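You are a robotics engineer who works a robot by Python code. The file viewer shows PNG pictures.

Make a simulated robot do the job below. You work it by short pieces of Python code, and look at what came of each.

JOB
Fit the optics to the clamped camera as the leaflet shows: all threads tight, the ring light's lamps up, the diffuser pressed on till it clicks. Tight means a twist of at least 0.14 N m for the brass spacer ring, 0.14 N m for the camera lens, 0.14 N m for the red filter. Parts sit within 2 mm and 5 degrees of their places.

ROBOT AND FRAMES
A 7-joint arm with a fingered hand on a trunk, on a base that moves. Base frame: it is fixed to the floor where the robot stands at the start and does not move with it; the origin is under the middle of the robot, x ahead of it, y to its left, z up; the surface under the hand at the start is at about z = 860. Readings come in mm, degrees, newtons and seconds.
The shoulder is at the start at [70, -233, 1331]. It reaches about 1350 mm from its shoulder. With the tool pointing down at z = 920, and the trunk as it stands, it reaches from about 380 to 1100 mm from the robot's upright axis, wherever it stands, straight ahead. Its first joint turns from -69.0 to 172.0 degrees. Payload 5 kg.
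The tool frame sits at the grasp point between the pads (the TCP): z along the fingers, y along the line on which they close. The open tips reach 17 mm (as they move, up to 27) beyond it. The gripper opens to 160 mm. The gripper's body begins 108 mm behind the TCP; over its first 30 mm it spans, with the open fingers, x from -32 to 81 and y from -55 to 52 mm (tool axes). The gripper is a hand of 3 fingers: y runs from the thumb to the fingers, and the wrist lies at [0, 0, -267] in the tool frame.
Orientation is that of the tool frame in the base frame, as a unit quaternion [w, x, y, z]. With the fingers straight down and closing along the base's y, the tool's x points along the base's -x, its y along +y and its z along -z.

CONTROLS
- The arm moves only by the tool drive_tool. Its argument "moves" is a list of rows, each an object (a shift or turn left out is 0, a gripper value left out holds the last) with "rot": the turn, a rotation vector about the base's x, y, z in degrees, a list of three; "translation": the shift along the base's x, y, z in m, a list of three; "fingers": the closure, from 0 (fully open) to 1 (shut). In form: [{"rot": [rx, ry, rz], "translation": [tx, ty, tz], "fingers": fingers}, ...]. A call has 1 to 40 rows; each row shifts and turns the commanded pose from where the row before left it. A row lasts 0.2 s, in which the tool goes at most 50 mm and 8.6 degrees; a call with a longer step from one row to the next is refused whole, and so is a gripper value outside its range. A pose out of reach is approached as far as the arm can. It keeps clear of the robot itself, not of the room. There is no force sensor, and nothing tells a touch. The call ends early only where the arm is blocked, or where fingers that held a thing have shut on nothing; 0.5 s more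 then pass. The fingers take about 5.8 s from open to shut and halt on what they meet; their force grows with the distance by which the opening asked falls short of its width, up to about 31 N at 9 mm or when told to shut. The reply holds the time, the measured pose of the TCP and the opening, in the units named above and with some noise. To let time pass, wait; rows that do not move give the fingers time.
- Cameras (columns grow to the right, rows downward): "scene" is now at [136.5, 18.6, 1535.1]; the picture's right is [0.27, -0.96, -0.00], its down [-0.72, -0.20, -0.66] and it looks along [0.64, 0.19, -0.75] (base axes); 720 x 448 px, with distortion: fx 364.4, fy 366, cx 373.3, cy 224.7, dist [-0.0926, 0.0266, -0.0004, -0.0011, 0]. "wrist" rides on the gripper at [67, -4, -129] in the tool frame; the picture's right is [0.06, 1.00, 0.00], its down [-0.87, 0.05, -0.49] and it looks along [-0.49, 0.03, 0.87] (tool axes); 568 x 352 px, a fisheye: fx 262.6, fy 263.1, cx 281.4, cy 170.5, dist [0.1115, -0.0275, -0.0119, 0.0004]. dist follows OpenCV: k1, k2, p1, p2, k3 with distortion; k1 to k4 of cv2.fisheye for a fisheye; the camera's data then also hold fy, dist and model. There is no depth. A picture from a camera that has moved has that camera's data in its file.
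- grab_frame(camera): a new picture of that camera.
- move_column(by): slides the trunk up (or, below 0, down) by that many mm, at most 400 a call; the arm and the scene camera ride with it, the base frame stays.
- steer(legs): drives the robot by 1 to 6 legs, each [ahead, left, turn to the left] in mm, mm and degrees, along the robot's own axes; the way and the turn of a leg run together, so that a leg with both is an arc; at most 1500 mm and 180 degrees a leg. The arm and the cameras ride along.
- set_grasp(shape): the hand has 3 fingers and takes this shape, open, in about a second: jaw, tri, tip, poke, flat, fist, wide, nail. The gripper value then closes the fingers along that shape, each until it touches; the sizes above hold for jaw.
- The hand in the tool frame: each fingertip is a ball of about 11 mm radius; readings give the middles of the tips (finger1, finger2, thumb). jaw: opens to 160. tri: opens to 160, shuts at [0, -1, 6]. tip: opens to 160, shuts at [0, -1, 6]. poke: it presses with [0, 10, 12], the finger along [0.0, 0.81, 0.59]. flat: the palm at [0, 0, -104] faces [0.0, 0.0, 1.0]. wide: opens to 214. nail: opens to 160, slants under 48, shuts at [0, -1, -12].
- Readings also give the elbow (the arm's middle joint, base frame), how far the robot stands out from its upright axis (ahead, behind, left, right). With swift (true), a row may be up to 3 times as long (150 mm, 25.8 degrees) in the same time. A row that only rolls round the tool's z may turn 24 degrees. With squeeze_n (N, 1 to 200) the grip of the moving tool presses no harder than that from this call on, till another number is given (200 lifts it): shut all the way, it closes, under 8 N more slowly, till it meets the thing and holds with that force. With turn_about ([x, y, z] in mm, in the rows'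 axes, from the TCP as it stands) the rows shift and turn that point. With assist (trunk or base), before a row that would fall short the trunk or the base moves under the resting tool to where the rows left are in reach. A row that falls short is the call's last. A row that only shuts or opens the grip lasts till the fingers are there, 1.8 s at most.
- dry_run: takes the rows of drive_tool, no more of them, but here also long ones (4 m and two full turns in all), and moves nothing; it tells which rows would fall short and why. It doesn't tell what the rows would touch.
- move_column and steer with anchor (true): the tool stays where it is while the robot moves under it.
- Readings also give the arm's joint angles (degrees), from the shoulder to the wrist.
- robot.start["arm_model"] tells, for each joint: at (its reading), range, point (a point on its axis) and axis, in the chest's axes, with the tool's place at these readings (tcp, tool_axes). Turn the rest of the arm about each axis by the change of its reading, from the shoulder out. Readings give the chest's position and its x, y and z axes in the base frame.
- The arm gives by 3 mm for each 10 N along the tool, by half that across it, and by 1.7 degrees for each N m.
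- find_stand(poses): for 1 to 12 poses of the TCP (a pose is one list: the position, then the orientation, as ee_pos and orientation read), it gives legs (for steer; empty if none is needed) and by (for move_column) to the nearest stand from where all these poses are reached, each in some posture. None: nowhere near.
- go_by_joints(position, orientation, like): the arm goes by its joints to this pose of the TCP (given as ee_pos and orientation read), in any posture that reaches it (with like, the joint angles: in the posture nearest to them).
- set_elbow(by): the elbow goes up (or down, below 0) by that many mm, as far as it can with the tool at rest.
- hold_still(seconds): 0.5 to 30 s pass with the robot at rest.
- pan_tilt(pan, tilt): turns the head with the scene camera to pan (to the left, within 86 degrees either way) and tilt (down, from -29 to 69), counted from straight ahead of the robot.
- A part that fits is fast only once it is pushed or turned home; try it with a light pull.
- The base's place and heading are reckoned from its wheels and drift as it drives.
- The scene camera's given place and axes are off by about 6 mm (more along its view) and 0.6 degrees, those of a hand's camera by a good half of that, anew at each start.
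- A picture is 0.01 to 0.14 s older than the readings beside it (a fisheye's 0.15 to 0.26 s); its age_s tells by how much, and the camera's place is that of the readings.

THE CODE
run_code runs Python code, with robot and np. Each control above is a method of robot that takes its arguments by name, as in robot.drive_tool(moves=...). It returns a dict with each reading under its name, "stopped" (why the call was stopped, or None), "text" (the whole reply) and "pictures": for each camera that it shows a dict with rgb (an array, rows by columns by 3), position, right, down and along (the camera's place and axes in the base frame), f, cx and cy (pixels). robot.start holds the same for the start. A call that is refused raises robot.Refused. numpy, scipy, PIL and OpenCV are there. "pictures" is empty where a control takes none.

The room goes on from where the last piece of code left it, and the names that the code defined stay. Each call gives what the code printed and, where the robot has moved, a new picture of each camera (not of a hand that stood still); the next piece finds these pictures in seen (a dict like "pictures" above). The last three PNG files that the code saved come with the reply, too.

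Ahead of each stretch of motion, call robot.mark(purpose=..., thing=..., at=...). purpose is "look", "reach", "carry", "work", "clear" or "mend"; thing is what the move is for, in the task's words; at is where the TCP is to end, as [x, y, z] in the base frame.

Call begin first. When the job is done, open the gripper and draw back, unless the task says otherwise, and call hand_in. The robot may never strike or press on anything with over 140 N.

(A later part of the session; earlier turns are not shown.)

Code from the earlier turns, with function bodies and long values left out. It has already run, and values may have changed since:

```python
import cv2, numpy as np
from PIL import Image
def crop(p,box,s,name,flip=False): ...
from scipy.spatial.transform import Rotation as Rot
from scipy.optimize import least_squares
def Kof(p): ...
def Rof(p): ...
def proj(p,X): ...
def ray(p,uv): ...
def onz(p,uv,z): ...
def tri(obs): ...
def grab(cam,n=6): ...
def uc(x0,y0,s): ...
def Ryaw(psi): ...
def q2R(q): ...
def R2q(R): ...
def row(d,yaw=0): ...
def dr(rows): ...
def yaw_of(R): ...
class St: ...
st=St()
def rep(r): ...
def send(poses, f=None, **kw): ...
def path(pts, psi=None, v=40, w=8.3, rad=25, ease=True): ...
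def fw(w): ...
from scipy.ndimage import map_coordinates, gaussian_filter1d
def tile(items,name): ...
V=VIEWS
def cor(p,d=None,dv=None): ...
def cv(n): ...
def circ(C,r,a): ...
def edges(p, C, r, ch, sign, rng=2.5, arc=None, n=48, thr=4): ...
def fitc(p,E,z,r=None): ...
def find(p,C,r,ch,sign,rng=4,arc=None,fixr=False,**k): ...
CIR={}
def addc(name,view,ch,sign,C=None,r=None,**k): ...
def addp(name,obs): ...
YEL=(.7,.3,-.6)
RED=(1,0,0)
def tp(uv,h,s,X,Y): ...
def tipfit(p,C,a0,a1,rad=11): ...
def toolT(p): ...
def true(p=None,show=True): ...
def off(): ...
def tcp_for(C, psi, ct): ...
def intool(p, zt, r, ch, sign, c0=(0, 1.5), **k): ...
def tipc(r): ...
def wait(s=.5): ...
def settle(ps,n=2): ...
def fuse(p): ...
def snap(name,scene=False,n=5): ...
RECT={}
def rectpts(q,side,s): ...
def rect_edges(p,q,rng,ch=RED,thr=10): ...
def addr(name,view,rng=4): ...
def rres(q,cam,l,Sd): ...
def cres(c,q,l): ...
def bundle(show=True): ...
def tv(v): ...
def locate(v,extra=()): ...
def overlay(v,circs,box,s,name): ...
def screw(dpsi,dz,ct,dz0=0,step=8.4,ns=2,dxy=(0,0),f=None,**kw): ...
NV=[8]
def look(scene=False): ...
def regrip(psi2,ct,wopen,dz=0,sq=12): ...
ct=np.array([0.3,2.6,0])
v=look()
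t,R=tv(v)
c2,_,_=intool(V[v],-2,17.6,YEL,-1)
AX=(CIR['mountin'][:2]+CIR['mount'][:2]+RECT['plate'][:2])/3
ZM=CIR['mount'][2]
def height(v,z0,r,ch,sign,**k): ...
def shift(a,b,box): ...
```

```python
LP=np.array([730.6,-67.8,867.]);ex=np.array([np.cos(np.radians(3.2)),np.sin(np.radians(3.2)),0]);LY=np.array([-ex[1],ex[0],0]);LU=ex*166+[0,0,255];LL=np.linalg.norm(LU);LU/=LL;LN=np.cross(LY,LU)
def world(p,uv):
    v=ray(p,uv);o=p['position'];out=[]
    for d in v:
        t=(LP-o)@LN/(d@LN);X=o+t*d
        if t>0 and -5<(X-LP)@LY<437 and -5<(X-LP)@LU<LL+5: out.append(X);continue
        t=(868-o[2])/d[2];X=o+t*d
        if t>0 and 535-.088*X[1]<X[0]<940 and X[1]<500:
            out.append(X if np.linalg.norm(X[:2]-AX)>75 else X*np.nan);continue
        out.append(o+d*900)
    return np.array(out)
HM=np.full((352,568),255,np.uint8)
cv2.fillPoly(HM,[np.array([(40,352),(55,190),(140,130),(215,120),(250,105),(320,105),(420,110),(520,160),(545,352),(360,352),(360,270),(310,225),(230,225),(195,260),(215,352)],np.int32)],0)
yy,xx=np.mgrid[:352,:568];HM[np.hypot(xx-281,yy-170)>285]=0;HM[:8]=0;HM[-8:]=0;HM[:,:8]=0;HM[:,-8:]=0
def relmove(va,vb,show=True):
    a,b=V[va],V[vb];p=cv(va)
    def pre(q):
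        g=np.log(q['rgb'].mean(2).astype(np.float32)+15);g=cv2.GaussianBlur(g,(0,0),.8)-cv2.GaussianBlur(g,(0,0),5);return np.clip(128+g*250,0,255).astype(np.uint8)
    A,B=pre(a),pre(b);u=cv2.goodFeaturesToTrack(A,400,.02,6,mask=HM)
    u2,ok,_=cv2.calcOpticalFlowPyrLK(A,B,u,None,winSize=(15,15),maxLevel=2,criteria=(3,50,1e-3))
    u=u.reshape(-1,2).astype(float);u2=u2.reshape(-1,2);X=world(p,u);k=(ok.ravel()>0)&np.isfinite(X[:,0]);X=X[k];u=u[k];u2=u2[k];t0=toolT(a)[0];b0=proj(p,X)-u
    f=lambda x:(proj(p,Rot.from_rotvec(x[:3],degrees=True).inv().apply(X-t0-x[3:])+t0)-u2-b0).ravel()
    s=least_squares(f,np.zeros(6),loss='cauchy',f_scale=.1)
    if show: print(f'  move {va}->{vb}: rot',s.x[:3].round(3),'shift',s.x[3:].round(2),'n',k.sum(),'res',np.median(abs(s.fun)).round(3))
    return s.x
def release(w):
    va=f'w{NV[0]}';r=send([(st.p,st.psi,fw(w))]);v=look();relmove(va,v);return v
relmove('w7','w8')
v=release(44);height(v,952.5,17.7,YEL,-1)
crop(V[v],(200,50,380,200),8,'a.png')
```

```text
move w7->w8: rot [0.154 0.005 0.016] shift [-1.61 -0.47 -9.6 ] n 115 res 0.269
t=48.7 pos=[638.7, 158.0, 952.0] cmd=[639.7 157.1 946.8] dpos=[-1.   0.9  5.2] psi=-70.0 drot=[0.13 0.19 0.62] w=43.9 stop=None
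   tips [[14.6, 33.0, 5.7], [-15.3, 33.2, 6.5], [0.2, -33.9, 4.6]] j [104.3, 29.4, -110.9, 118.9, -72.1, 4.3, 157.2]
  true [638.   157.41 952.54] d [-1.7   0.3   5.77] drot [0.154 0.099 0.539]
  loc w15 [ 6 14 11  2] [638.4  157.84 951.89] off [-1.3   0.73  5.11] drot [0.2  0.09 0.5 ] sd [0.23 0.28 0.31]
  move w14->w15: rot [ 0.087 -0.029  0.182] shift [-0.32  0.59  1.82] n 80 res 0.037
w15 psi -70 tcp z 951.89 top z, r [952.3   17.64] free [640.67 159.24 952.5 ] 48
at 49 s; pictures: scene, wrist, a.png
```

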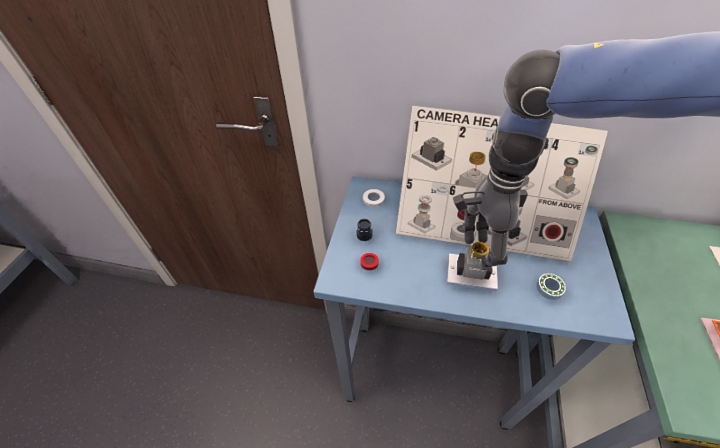

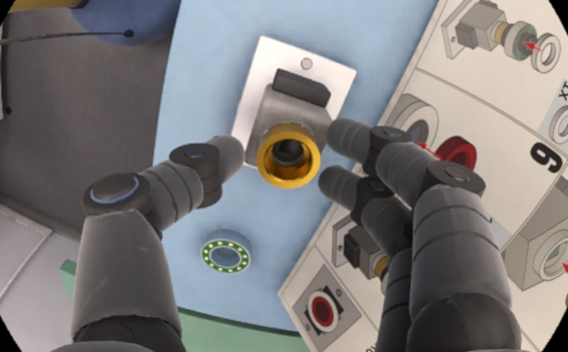

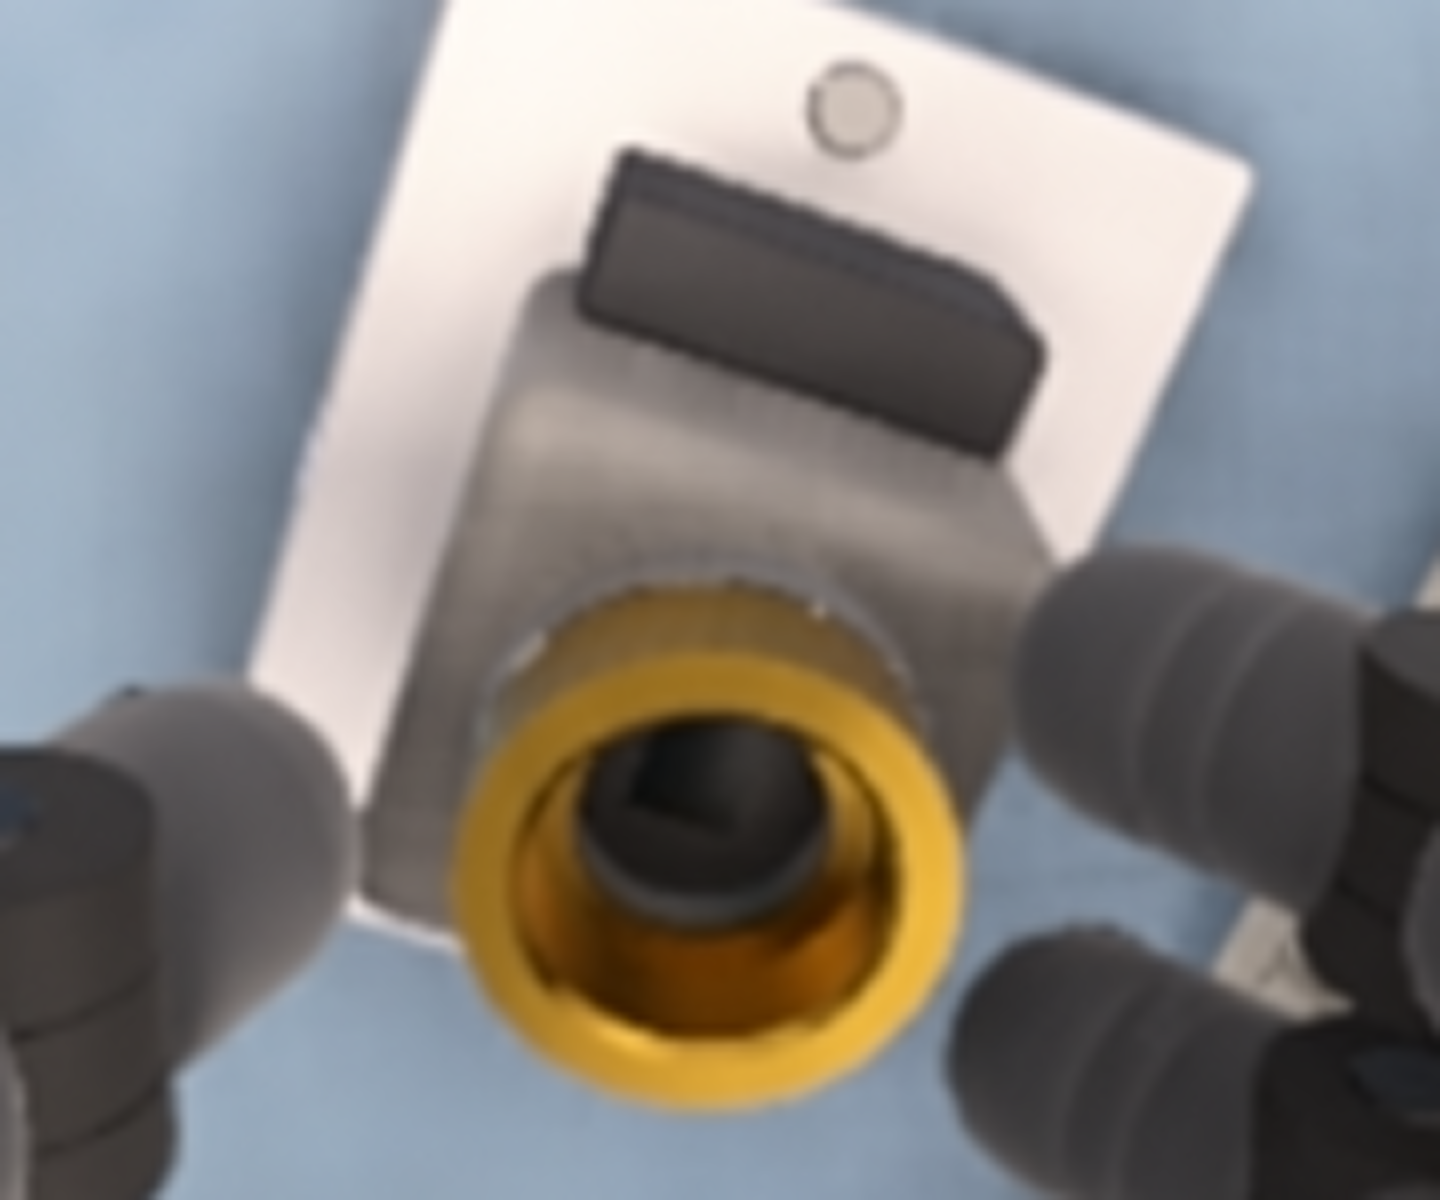

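```python
def rewind(psi2,e,sq=12):
    n=int(np.ceil(abs(psi2-st.psi)/23.5))
    ps=[(st.p,st.psi+(psi2-st.psi)*i/n) for i in range(1,n+1)]+[(e,psi2),(e,psi2,1.0),(e,psi2),(e,psi2)]
    return send(ps,squeeze_n=sq)
ct=np.array([0.4,2.5,0])
o=tv('w15')[0]-st.p
e=np.r_[tcp_for(AX,240,ct),951.3]-o
r=rewind(240,e)
va=look();height(va,952.5,17.7,YEL,-1)
r=screw(-4,0,ct)
vb=look();relmove(va,vb)
print([shift(V[va],V[vb],b) for b in [(196,147,226,166),(362,127,388,138),(347,180,372,190)]])
tile([(V[w],(288,150),45,9) for w in(va,vb)],'a.png')
```

```text
t=53.9 pos=[637.5, 159.8, 949.0] cmd=[639.7 159.3 946.2] dpos=[-2.2  0.5  2.8] psi=240.0 drot=[-0.07  0.36  0.16] w=26.6 stop=None
   tips [[14.6, 23.6, 5.1], [-15.3, 23.9, 5.6], [0.1, -23.9, 4.0]] j [119.3, 20.8, -132.2, 119.9, -50.9, 9.8, -148.2]
  true [638.08 159.41 949.73] d [-1.6   0.07  3.54] drot [-0.143  0.414  0.149]
  loc w16 [10 14  5  1] [637.96 159.92 949.87] off [-1.72  0.58  3.67] drot [-0.12  0.42  0.12] sd [0.23 0.26 0.3 ]
w16 psi 240 tcp z 949.87 top z, r [952.11  17.7 ] free [640.74 159.41 952.5 ] 46
t=54.7 pos=[637.8, 159.9, 949.1] cmd=[639.7 159.5 946.2] dpos=[-1.9  0.4  2.9] psi=236.0 drot=[0.2  0.11 0.31] w=26.7 stop=None
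   tips [[14.6, 23.6, 5.1], [-15.3, 23.9, 5.6], [0.1, -23.9, 4.0]] j [118.0, 22.0, -130.1, 120.0, -53.1, 8.9, -144.9]
  true [637.61 160.22 949.97] d [-2.14  0.71  3.78] drot [0.224 0.108 0.361]
  loc w17 [10 14  5  1] [638.2  159.91 949.81] off [-1.55  0.4   3.61] drot [0.22 0.09 0.35] sd [0.23 0.25 0.28]
  move w16->w17: rot [ 0.225 -0.421 -3.727] shift [ 0.02 -0.01  0.4 ] n 94 res 0.431
[array([-0.32,  0.06,  0.98]), array([-0.16, -0.01,  0.99]), array([-0.22, -0.02,  0.98])]
at 55 s; pictures: scene, wrist, a.png
```

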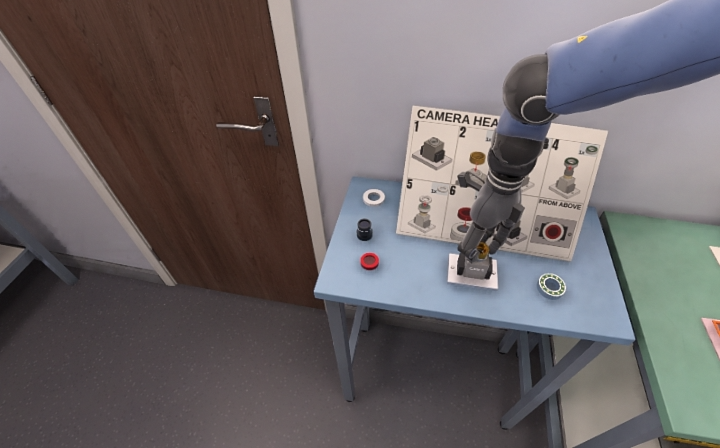

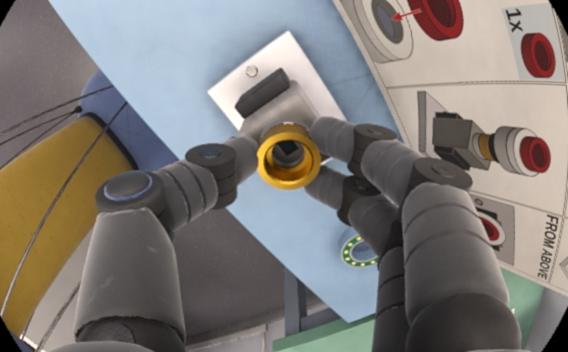

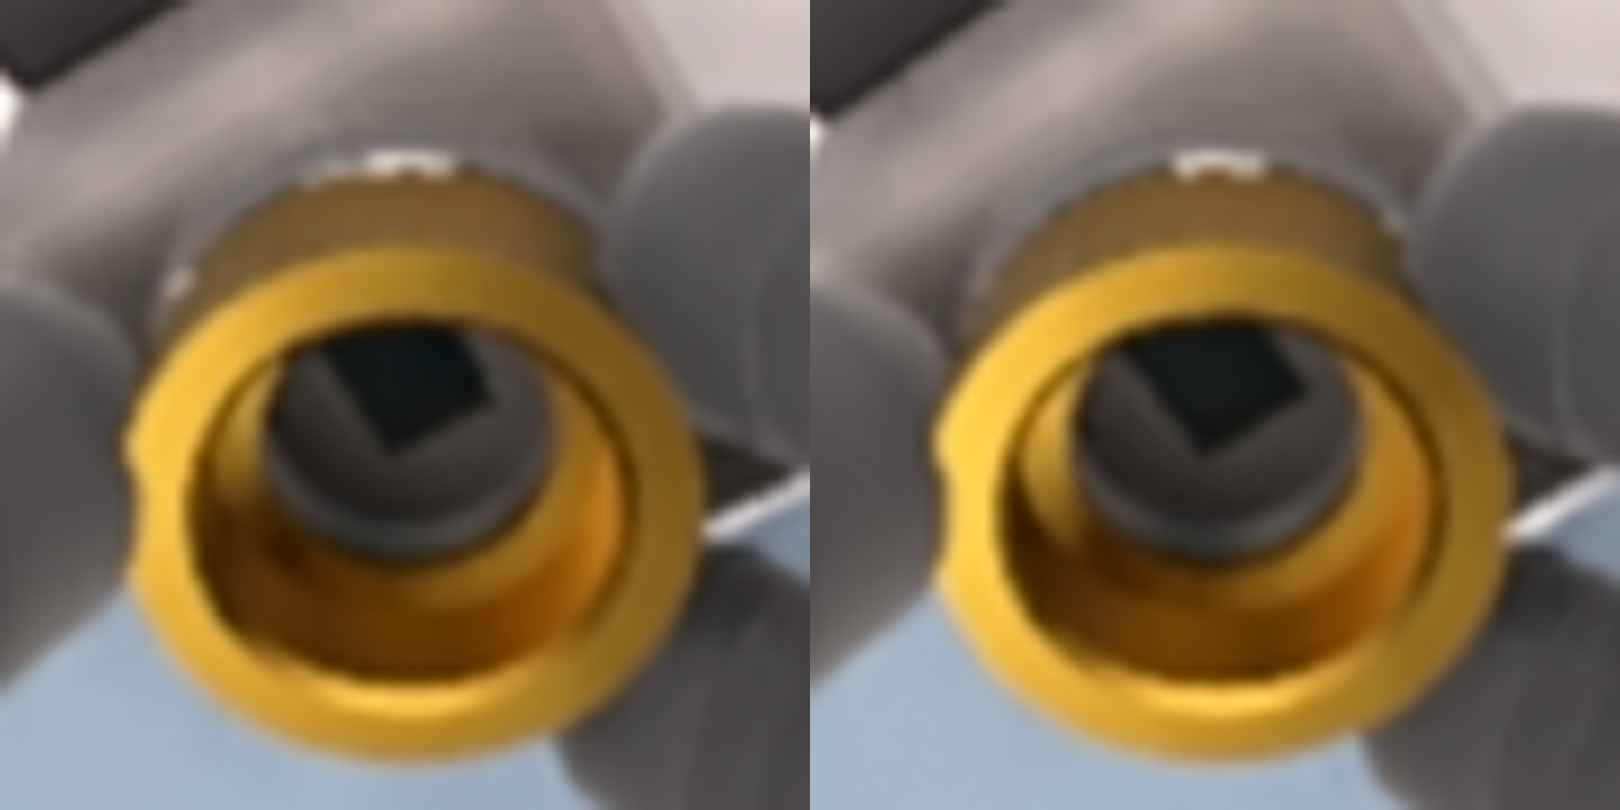

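```python
import matplotlib; matplotlib.use('Agg')
```

```text
Traceback (most recent call last):
  File "code33", line 2, in <module>
    import matplotlib; matplotlib.use('Agg')
    ^^^^^^^^^^^^^^^^^
ModuleNotFoundError: No module named 'matplotlib'
at 55 s; pictures: none, as the robot has not moved
```

```python
def unwrap(v,C,r,zs,A=np.arange(-60,60,.25)):
    p=cv(v);t,R=tv(v);a0=np.degrees(np.arctan2(R[1,0],R[0,0]));g=np.log(p['rgb'][...,:2].mean(2)+5.);rows=[]
    for z in zs:
        u=proj(p,circ([C[0],C[1],C[2]-z],r,A+a0));rows.append(map_coordinates(g,[u[:,1],u[:,0]],order=3))
    M=np.array(rows);return M-gaussian_filter1d(M,20,axis=1)
ims=[];U={}
for w in ('w5','w6','w7','w8','w9','w10','w11','w12','w13','w14','w15','w16','w17'):
    t,R=tv(w);z=t[2]+(0.3 if int(w[1:])<11 or w=='w15' else 2.2)
    E,C,rr,e=find(cv(w),np.r_[(t+R@ct)[:2],z],17.7,YEL,-1)
    M=unwrap(w,C,17.7,np.linspace(4,11,8));U[w]=M.mean(0)
    F=np.fft.rfft(U[w][80:400]*np.hanning(320),1440);k=20+abs(F[20:100]).argmax();print(w,k,abs(F[k]).round(2),np.degrees(np.angle(F[k])).round(0))
    ims+=[np.repeat(M,6,0),np.full((6,480),-1)]
Image.fromarray(np.clip(128+np.repeat(np.vstack(ims),3,1)*2500,0,255).astype(np.uint8)).save('a.png')
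```

```text
w5 37 0.49 -134.0
w6 32 0.94 -121.0
w7 21 0.46 -73.0
w8 20 0.46 6.0
w9 36 0.63 -67.0
w10 33 0.5 43.0
w11 35 0.33 16.0
w12 33 0.59 -6.0
w13 20 0.46 -56.0
w14 34 0.52 -129.0
w15 35 0.38 -147.0
w16 41 0.41 174.0
w17 31 0.5 -117.0
at 55 s; pictures: a.png
```

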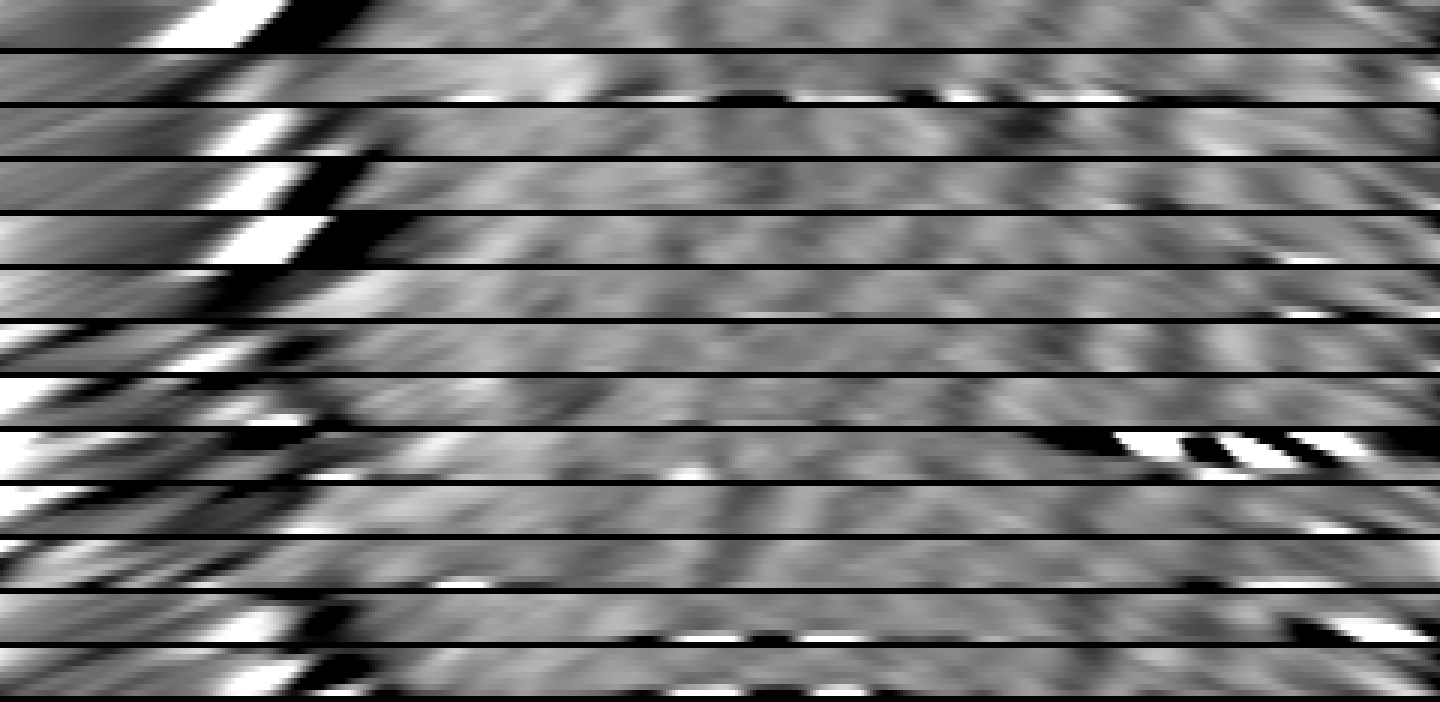

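```python
FB=[(196,147,226,166),(362,127,388,138),(347,180,372,190)]
r=screw(-116,-0.2,ct)
vb=look();height(vb,952.5,17.7,YEL,-1)
print([shift(V[va],V[vb],b) for b in FB]);print([shift(V['w12'],V[vb],b) for b in FB]);relmove('w12',vb)
tile([(V[w],(288,150),75,6) for w in('w12',vb)],'a.png')
```

```text
t=58.0 pos=[643.2, 160.0, 950.4] cmd=[644. 160. 946.] dpos=[-0.8 -0.   4.4] psi=120.0 drot=[ 0.21  0.14 -0.16] w=26.7 stop=None
   tips [[14.6, 23.6, 5.1], [-15.3, 23.9, 5.6], [0.1, -23.9, 4.0]] j [110.8, 26.4, -120.2, 118.8, -63.2, 6.6, -30.9]
  true [642.33 160.64 950.51] d [-1.68  0.6   4.51] drot [ 0.326  0.141 -0.102]
  loc w18 [13  0  4 14] [642.3  160.33 949.9 ] off [-1.71  0.29  3.9 ] drot [0.33 0.12 0.01] sd [0.26 0.28 0.36]
w18 psi 120 tcp z 949.9 top z, r [951.53  17.95] free [640.74 158.52 952.5 ] 46
[array([-2.17, -0.  ,  0.81]), array([-2.47, -0.79,  0.75]), array([-0.92, -0.21,  0.92])]
[array([-1.62,  0.57,  0.95]), array([-0.05,  0.19,  0.98]), array([1.23, 1.27, 0.82])]
  move w12->w18: rot [ 0.031 -0.005 -0.094] shift [ 0.06 -0.53 -0.7 ] n 47 res 0.026
at 58 s; pictures: scene, wrist, a.png
```

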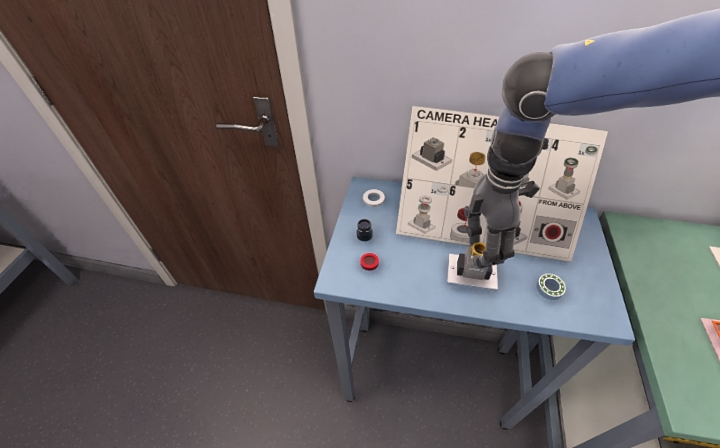

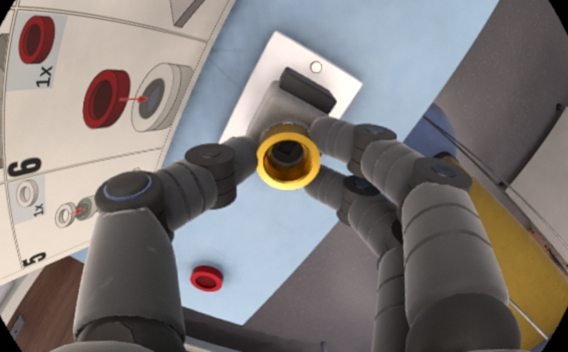

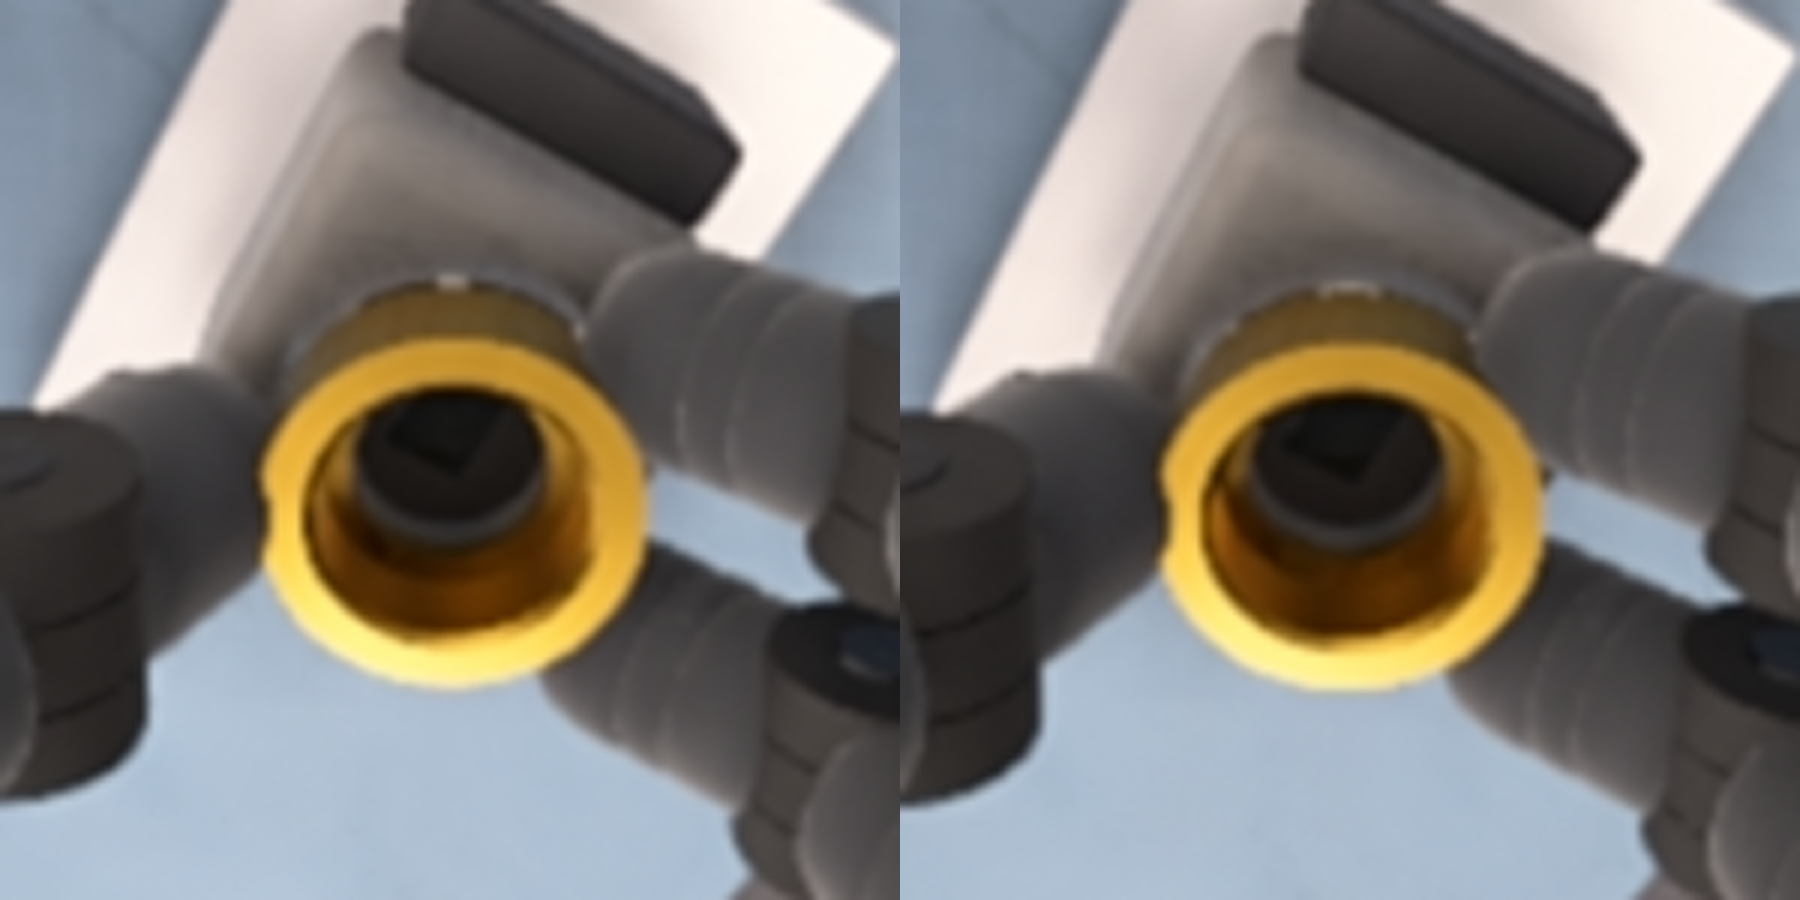

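```python
r=screw(-100,-0.2,ct)
vb=look();height(vb,952.5,17.7,YEL,-1)
print([shift(V['w13'],V[vb],b) for b in FB]);relmove('w13',vb)
tile([(V[w],(288,150),75,6) for w in('w13',vb)],'a.png')
```

```text
t=60.9 pos=[642.2, 156.5, 949.8] cmd=[643.3 156.2 945.8] dpos=[-1.1  0.3  4. ] psi=20.0 drot=[-0.02  0.11  0.15] w=26.7 stop=None
   tips [[14.6, 23.6, 5.1], [-15.3, 23.9, 5.6], [0.1, -23.9, 4.0]] j [106.2, 28.7, -113.7, 118.6, -69.7, 4.8, 67.6]
  true [642.19 156.74 950.52] d [-1.09  0.51  4.73] drot [-0.046 -0.066  0.122]
  loc w19 [ 1  7 14 14] [642.33 156.89 950.19] off [-0.94  0.66  4.39] drot [-0.03 -0.05  0.07] sd [0.23 0.24 0.25]
w19 psi 20 tcp z 950.19 top z, r [952.24  17.89] free [640.6  159.14 952.5 ] 46
[array([-0.8 ,  0.58,  0.93]), array([0.19, 0.14, 0.98]), array([1.38, 0.71, 0.85])]
  move w13->w19: rot [-0.097 -0.026 -0.106] shift [ 0.03 -0.32 -0.48] n 62 res 0.017
at 61 s; pictures: scene, wrist, a.png
```

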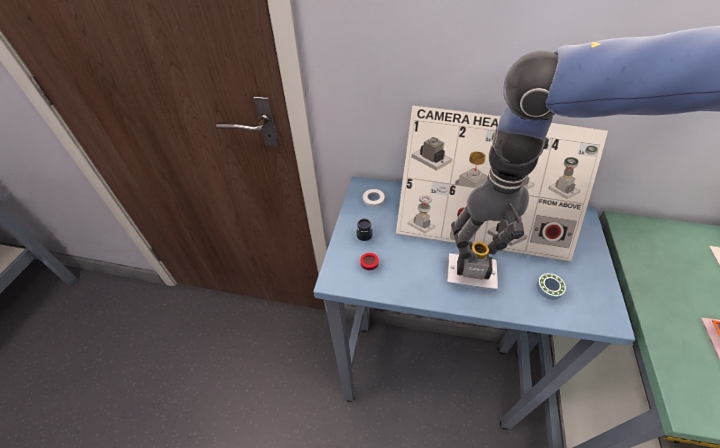

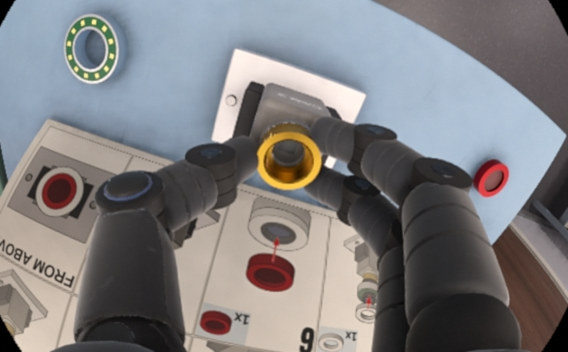

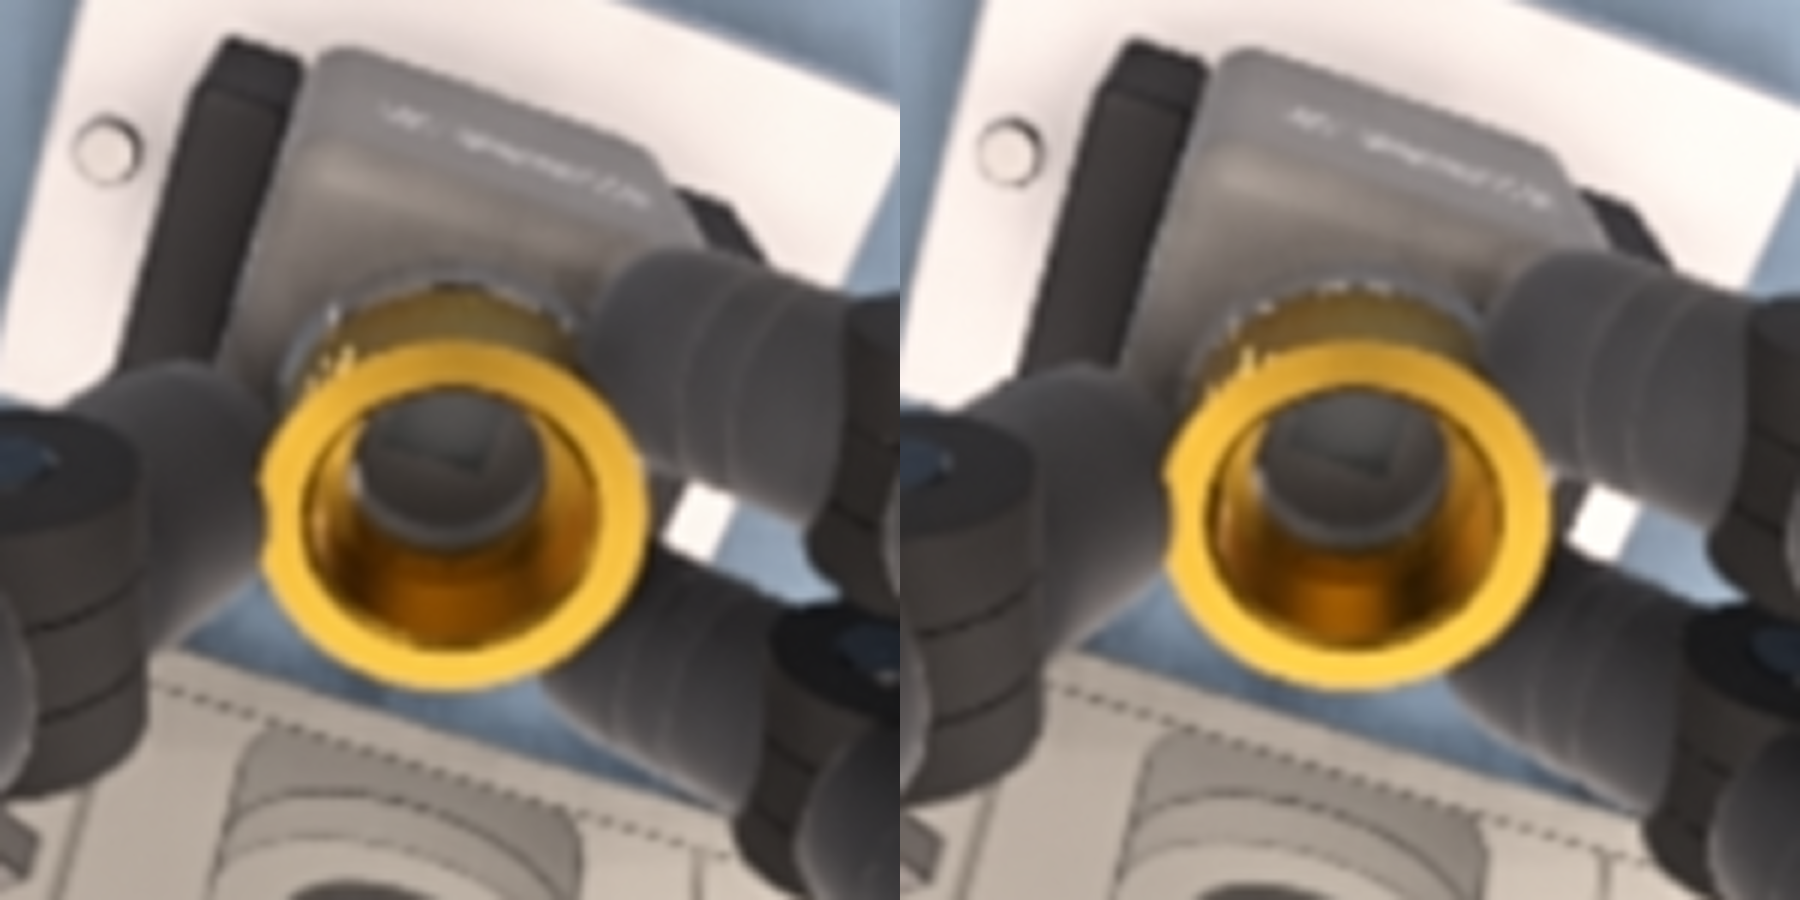

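```python
r=screw(-90,-0.1,ct)
vb=look();height(vb,952.5,17.7,YEL,-1)
print([shift(V['w14'],V[vb],b) for b in FB]);relmove('w14',vb);relmove('w10',vb)
tile([(V[w],(288,150),75,6) for w in('w14',vb)],'a.png')
```

```text
t=63.6 pos=[638.1, 158.0, 950.6] cmd=[639.8 157.2 945.7] dpos=[-1.7  0.8  4.9] psi=-70.0 drot=[ 0.03 -0.16  0.04] w=26.7 stop=None
   tips [[14.6, 23.6, 5.1], [-15.3, 23.9, 5.6], [0.1, -23.9, 4.0]] j [104.8, 29.1, -111.8, 119.0, -71.3, 4.1, 157.9]
  true [637.88 158.41 950.33] d [-1.95  1.2   4.64] drot [0.081 0.108 0.048]
  loc w20 [ 6 14 11  0] [638.93 157.54 949.32] off [-0.9   0.33  3.63] drot [0.07 0.08 0.02] sd [0.23 0.27 0.37]
w20 psi -70 tcp z 949.32 top z, r [952.16  17.61] free [640.86 159.43 952.5 ] 46
[array([-1.09,  0.61,  0.93]), array([0.03, 0.2 , 0.98]), array([1.25, 0.83, 0.85])]
  move w14->w20: rot [-0.036 -0.148 -0.247] shift [ 0.08  0.4  -0.92] n 80 res 0.025
  move w10->w20: rot [ 0.186  0.025 -0.215] shift [-0.12 -0.02 -2.88] n 75 res 0.032
at 64 s; pictures: scene, wrist, a.png
```

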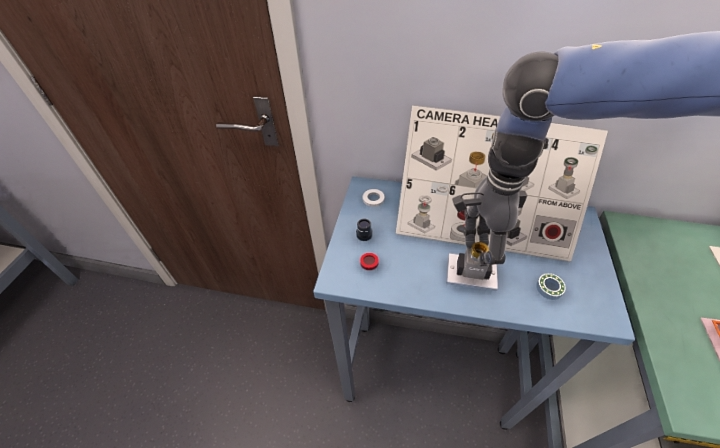

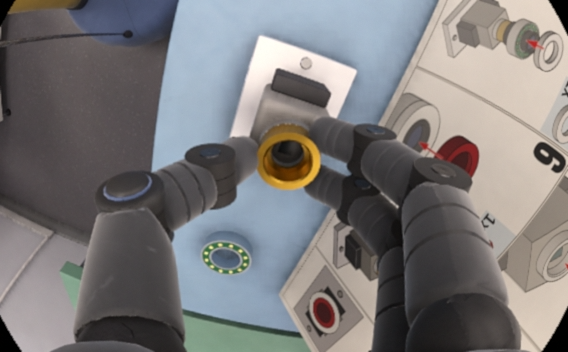

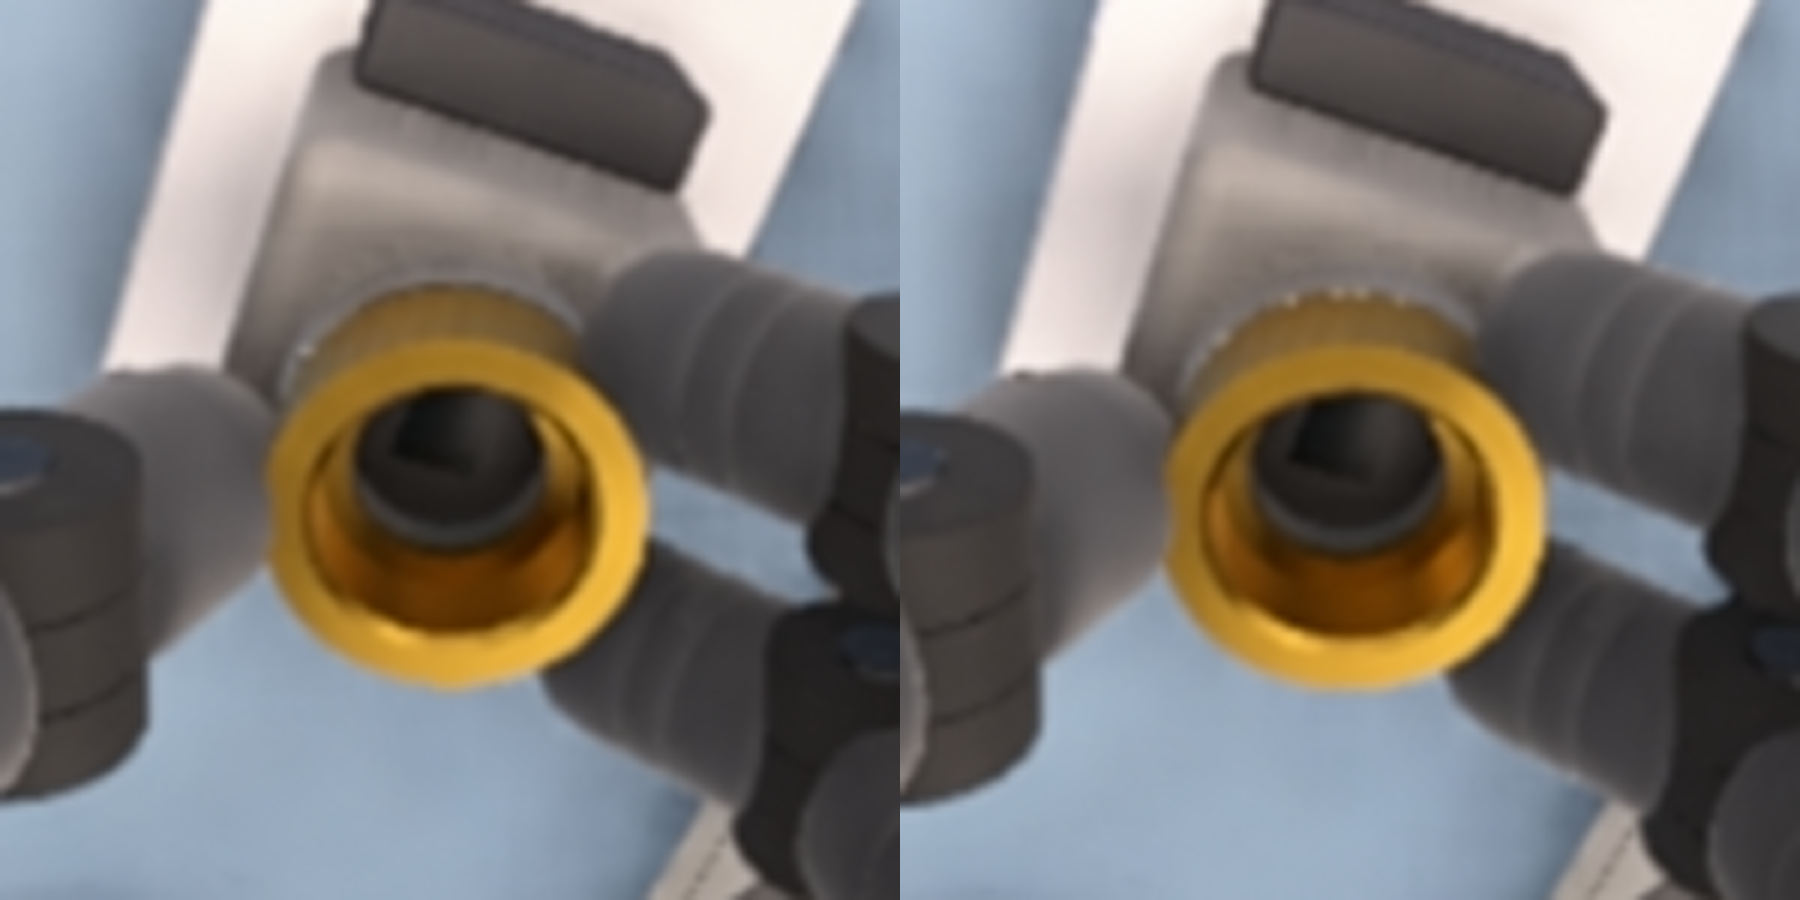

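```python
r=regrip(240,ct,43,dz=-0.4)
r=screw(-120,-0.2,ct)
vb=look();height(vb,952.5,17.7,YEL,-1)
print([shift(V['w18'],V[vb],b) for b in FB]);relmove('w18',vb)
tile([(V[w],(288,150),75,6) for w in('w18',vb)],'a.png')
```

```text
t=69.7 pos=[639.2, 160.0, 950.2] cmd=[639.7 159.3 945.3] dpos=[-0.5  0.7  4.9] psi=240.0 drot=[-0.02  0.26  0.  ] w=24.6 stop=None
   tips [[14.3, 21.4, 6.2], [-15.3, 23.9, 5.6], [-0.6, -24.6, 5.3]] j [119.9, 20.3, -132.9, 119.8, -50.1, 10.0, -147.8]
t=73.1 pos=[643.8, 159.9, 949.4] cmd=[644.  160.  945.1] dpos=[-0.2 -0.1  4.3] psi=120.0 drot=[-0.14  0.21  0.16] w=24.3 stop=None
   tips [[14.3, 21.4, 6.2], [-15.3, 23.9, 5.6], [-0.6, -24.6, 5.3]] j [110.6, 26.2, -119.9, 118.5, -63.8, 6.8, -31.2]
  true [643.06 160.66 949.69] d [-0.95  0.62  4.6 ] drot [-0.001  0.125  0.078]
  loc w21 [13  1  4 14] [642.53 160.22 949.1 ] off [-1.48  0.18  4.01] drot [-0.03  0.14  0.15] sd [0.28 0.27 0.35]
w21 psi 120 tcp z 949.1 top z, r [950.4   17.91] free [641.12 158.03 952.5 ] 45
[array([ 1.62, -0.23,  0.95]), array([-1.3 , -0.17,  0.97]), array([-1.12, -0.02,  0.92])]
  move w18->w21: rot [-0.325  0.065  0.121] shift [ 0.31 -0.15 -0.05] n 55 res 0.018
at 73 s; pictures: scene, wrist, a.png
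```

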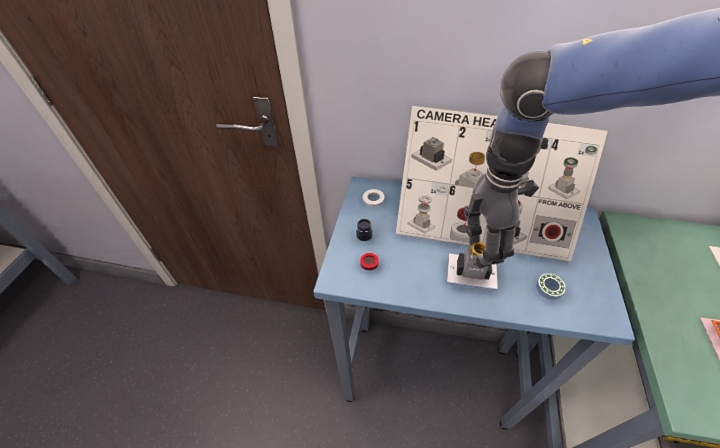

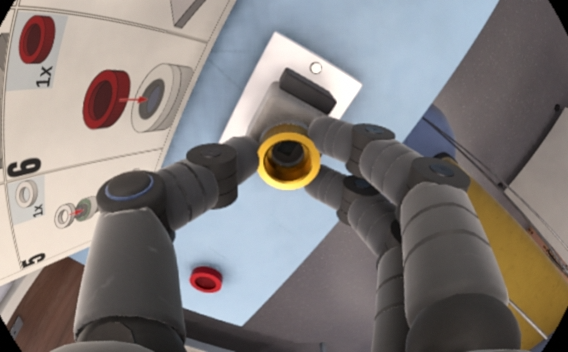

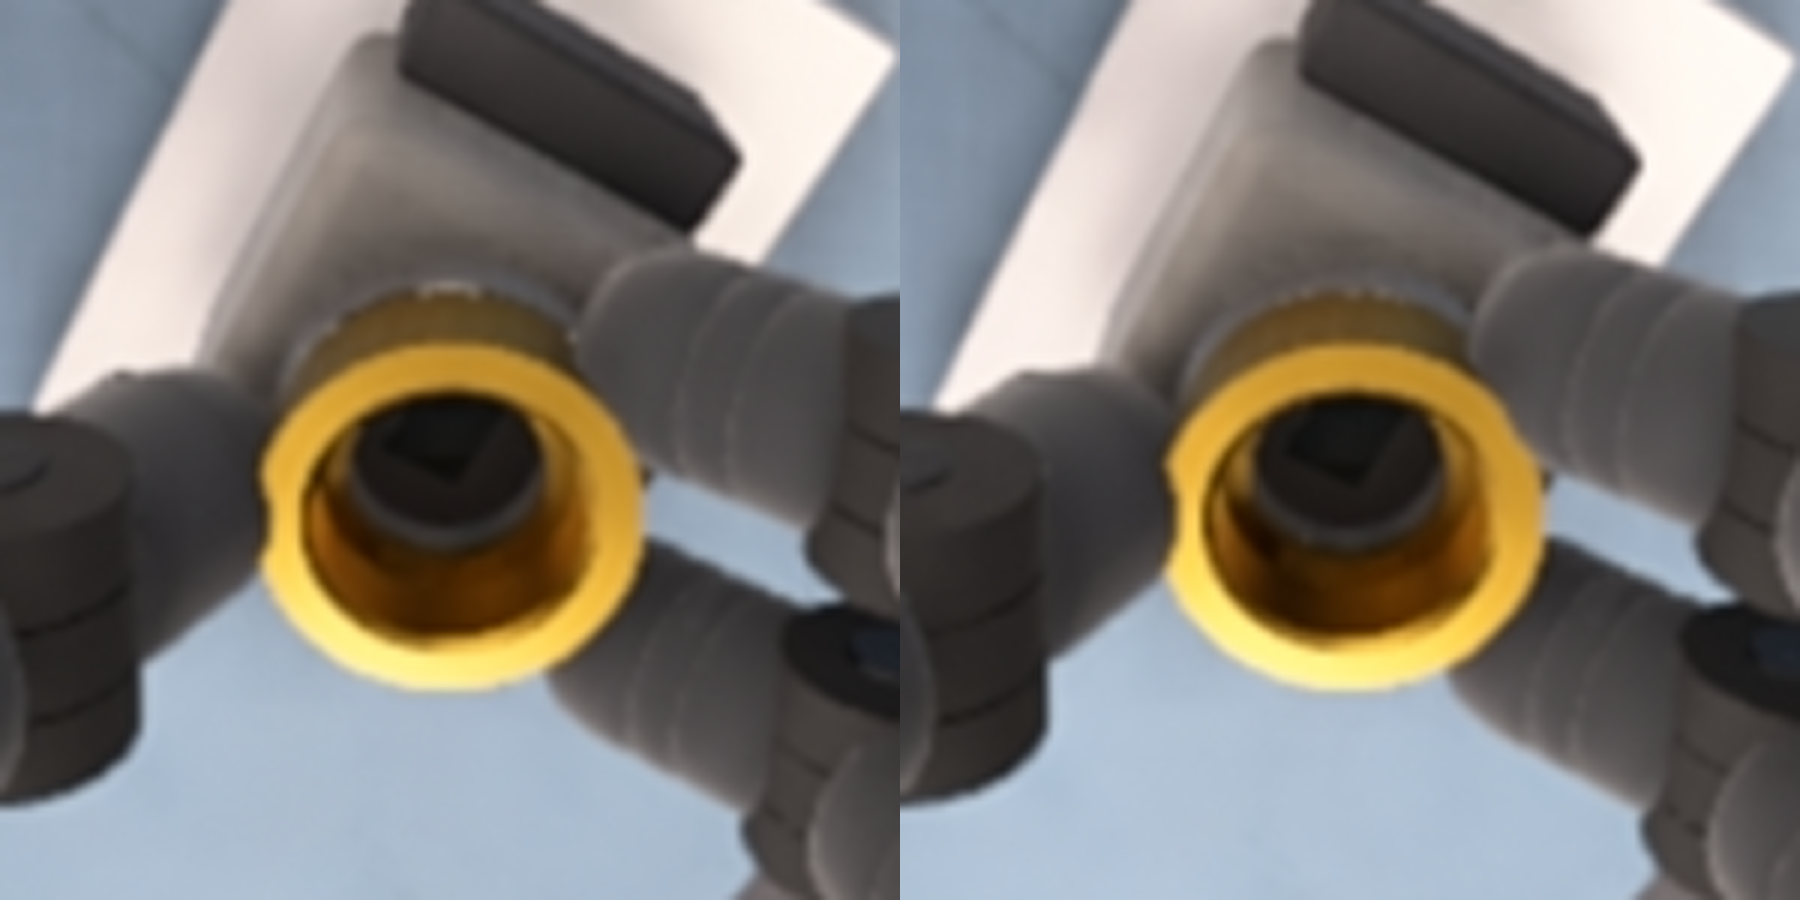

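```python
r=screw(-100,-0.2,ct)
vb=look();height(vb,951.5,17.7,YEL,-1)
print([shift(V['w19'],V[vb],b) for b in FB]);relmove('w19',vb)
tile([(V[w],(288,150),75,6) for w in('w19',vb)],'a.png')
```

```text
t=76.0 pos=[639.2, 155.5, 949.8] cmd=[643.3 156.2 944.9] dpos=[-4.1 -0.7  4.9] psi=20.0 drot=[0.17 0.38 0.85] w=23.7 stop=None
   tips [[15.2, 19.7, 5.4], [-14.9, 24.5, 7.1], [-0.1, -22.8, 5.2]] j [105.7, 29.0, -113.2, 118.5, -70.2, 5.1, 66.7]
  true [638.74 155.17 949.63] d [-4.53 -1.06  4.74] drot [-0.006  0.506  0.763]
  loc w22 [ 0  6 14 14] [639.42 155.49 949.57] off [-3.86 -0.74  4.67] drot [0.   0.49 0.78] sd [0.23 0.25 0.26]
w22 psi 20 tcp z 949.57 top z, r [951.96  17.81] free [640.98 159.27 951.5 ] 45
[array([ 1.56, -0.06,  0.94]), array([-6.02, -0.72,  0.98]), None]
  move w19->w22: rot [0.057 0.438 0.753] shift [-3.14 -1.48 -0.37] n 64 res 0.035
at 76 s; pictures: scene, wrist, a.png
```

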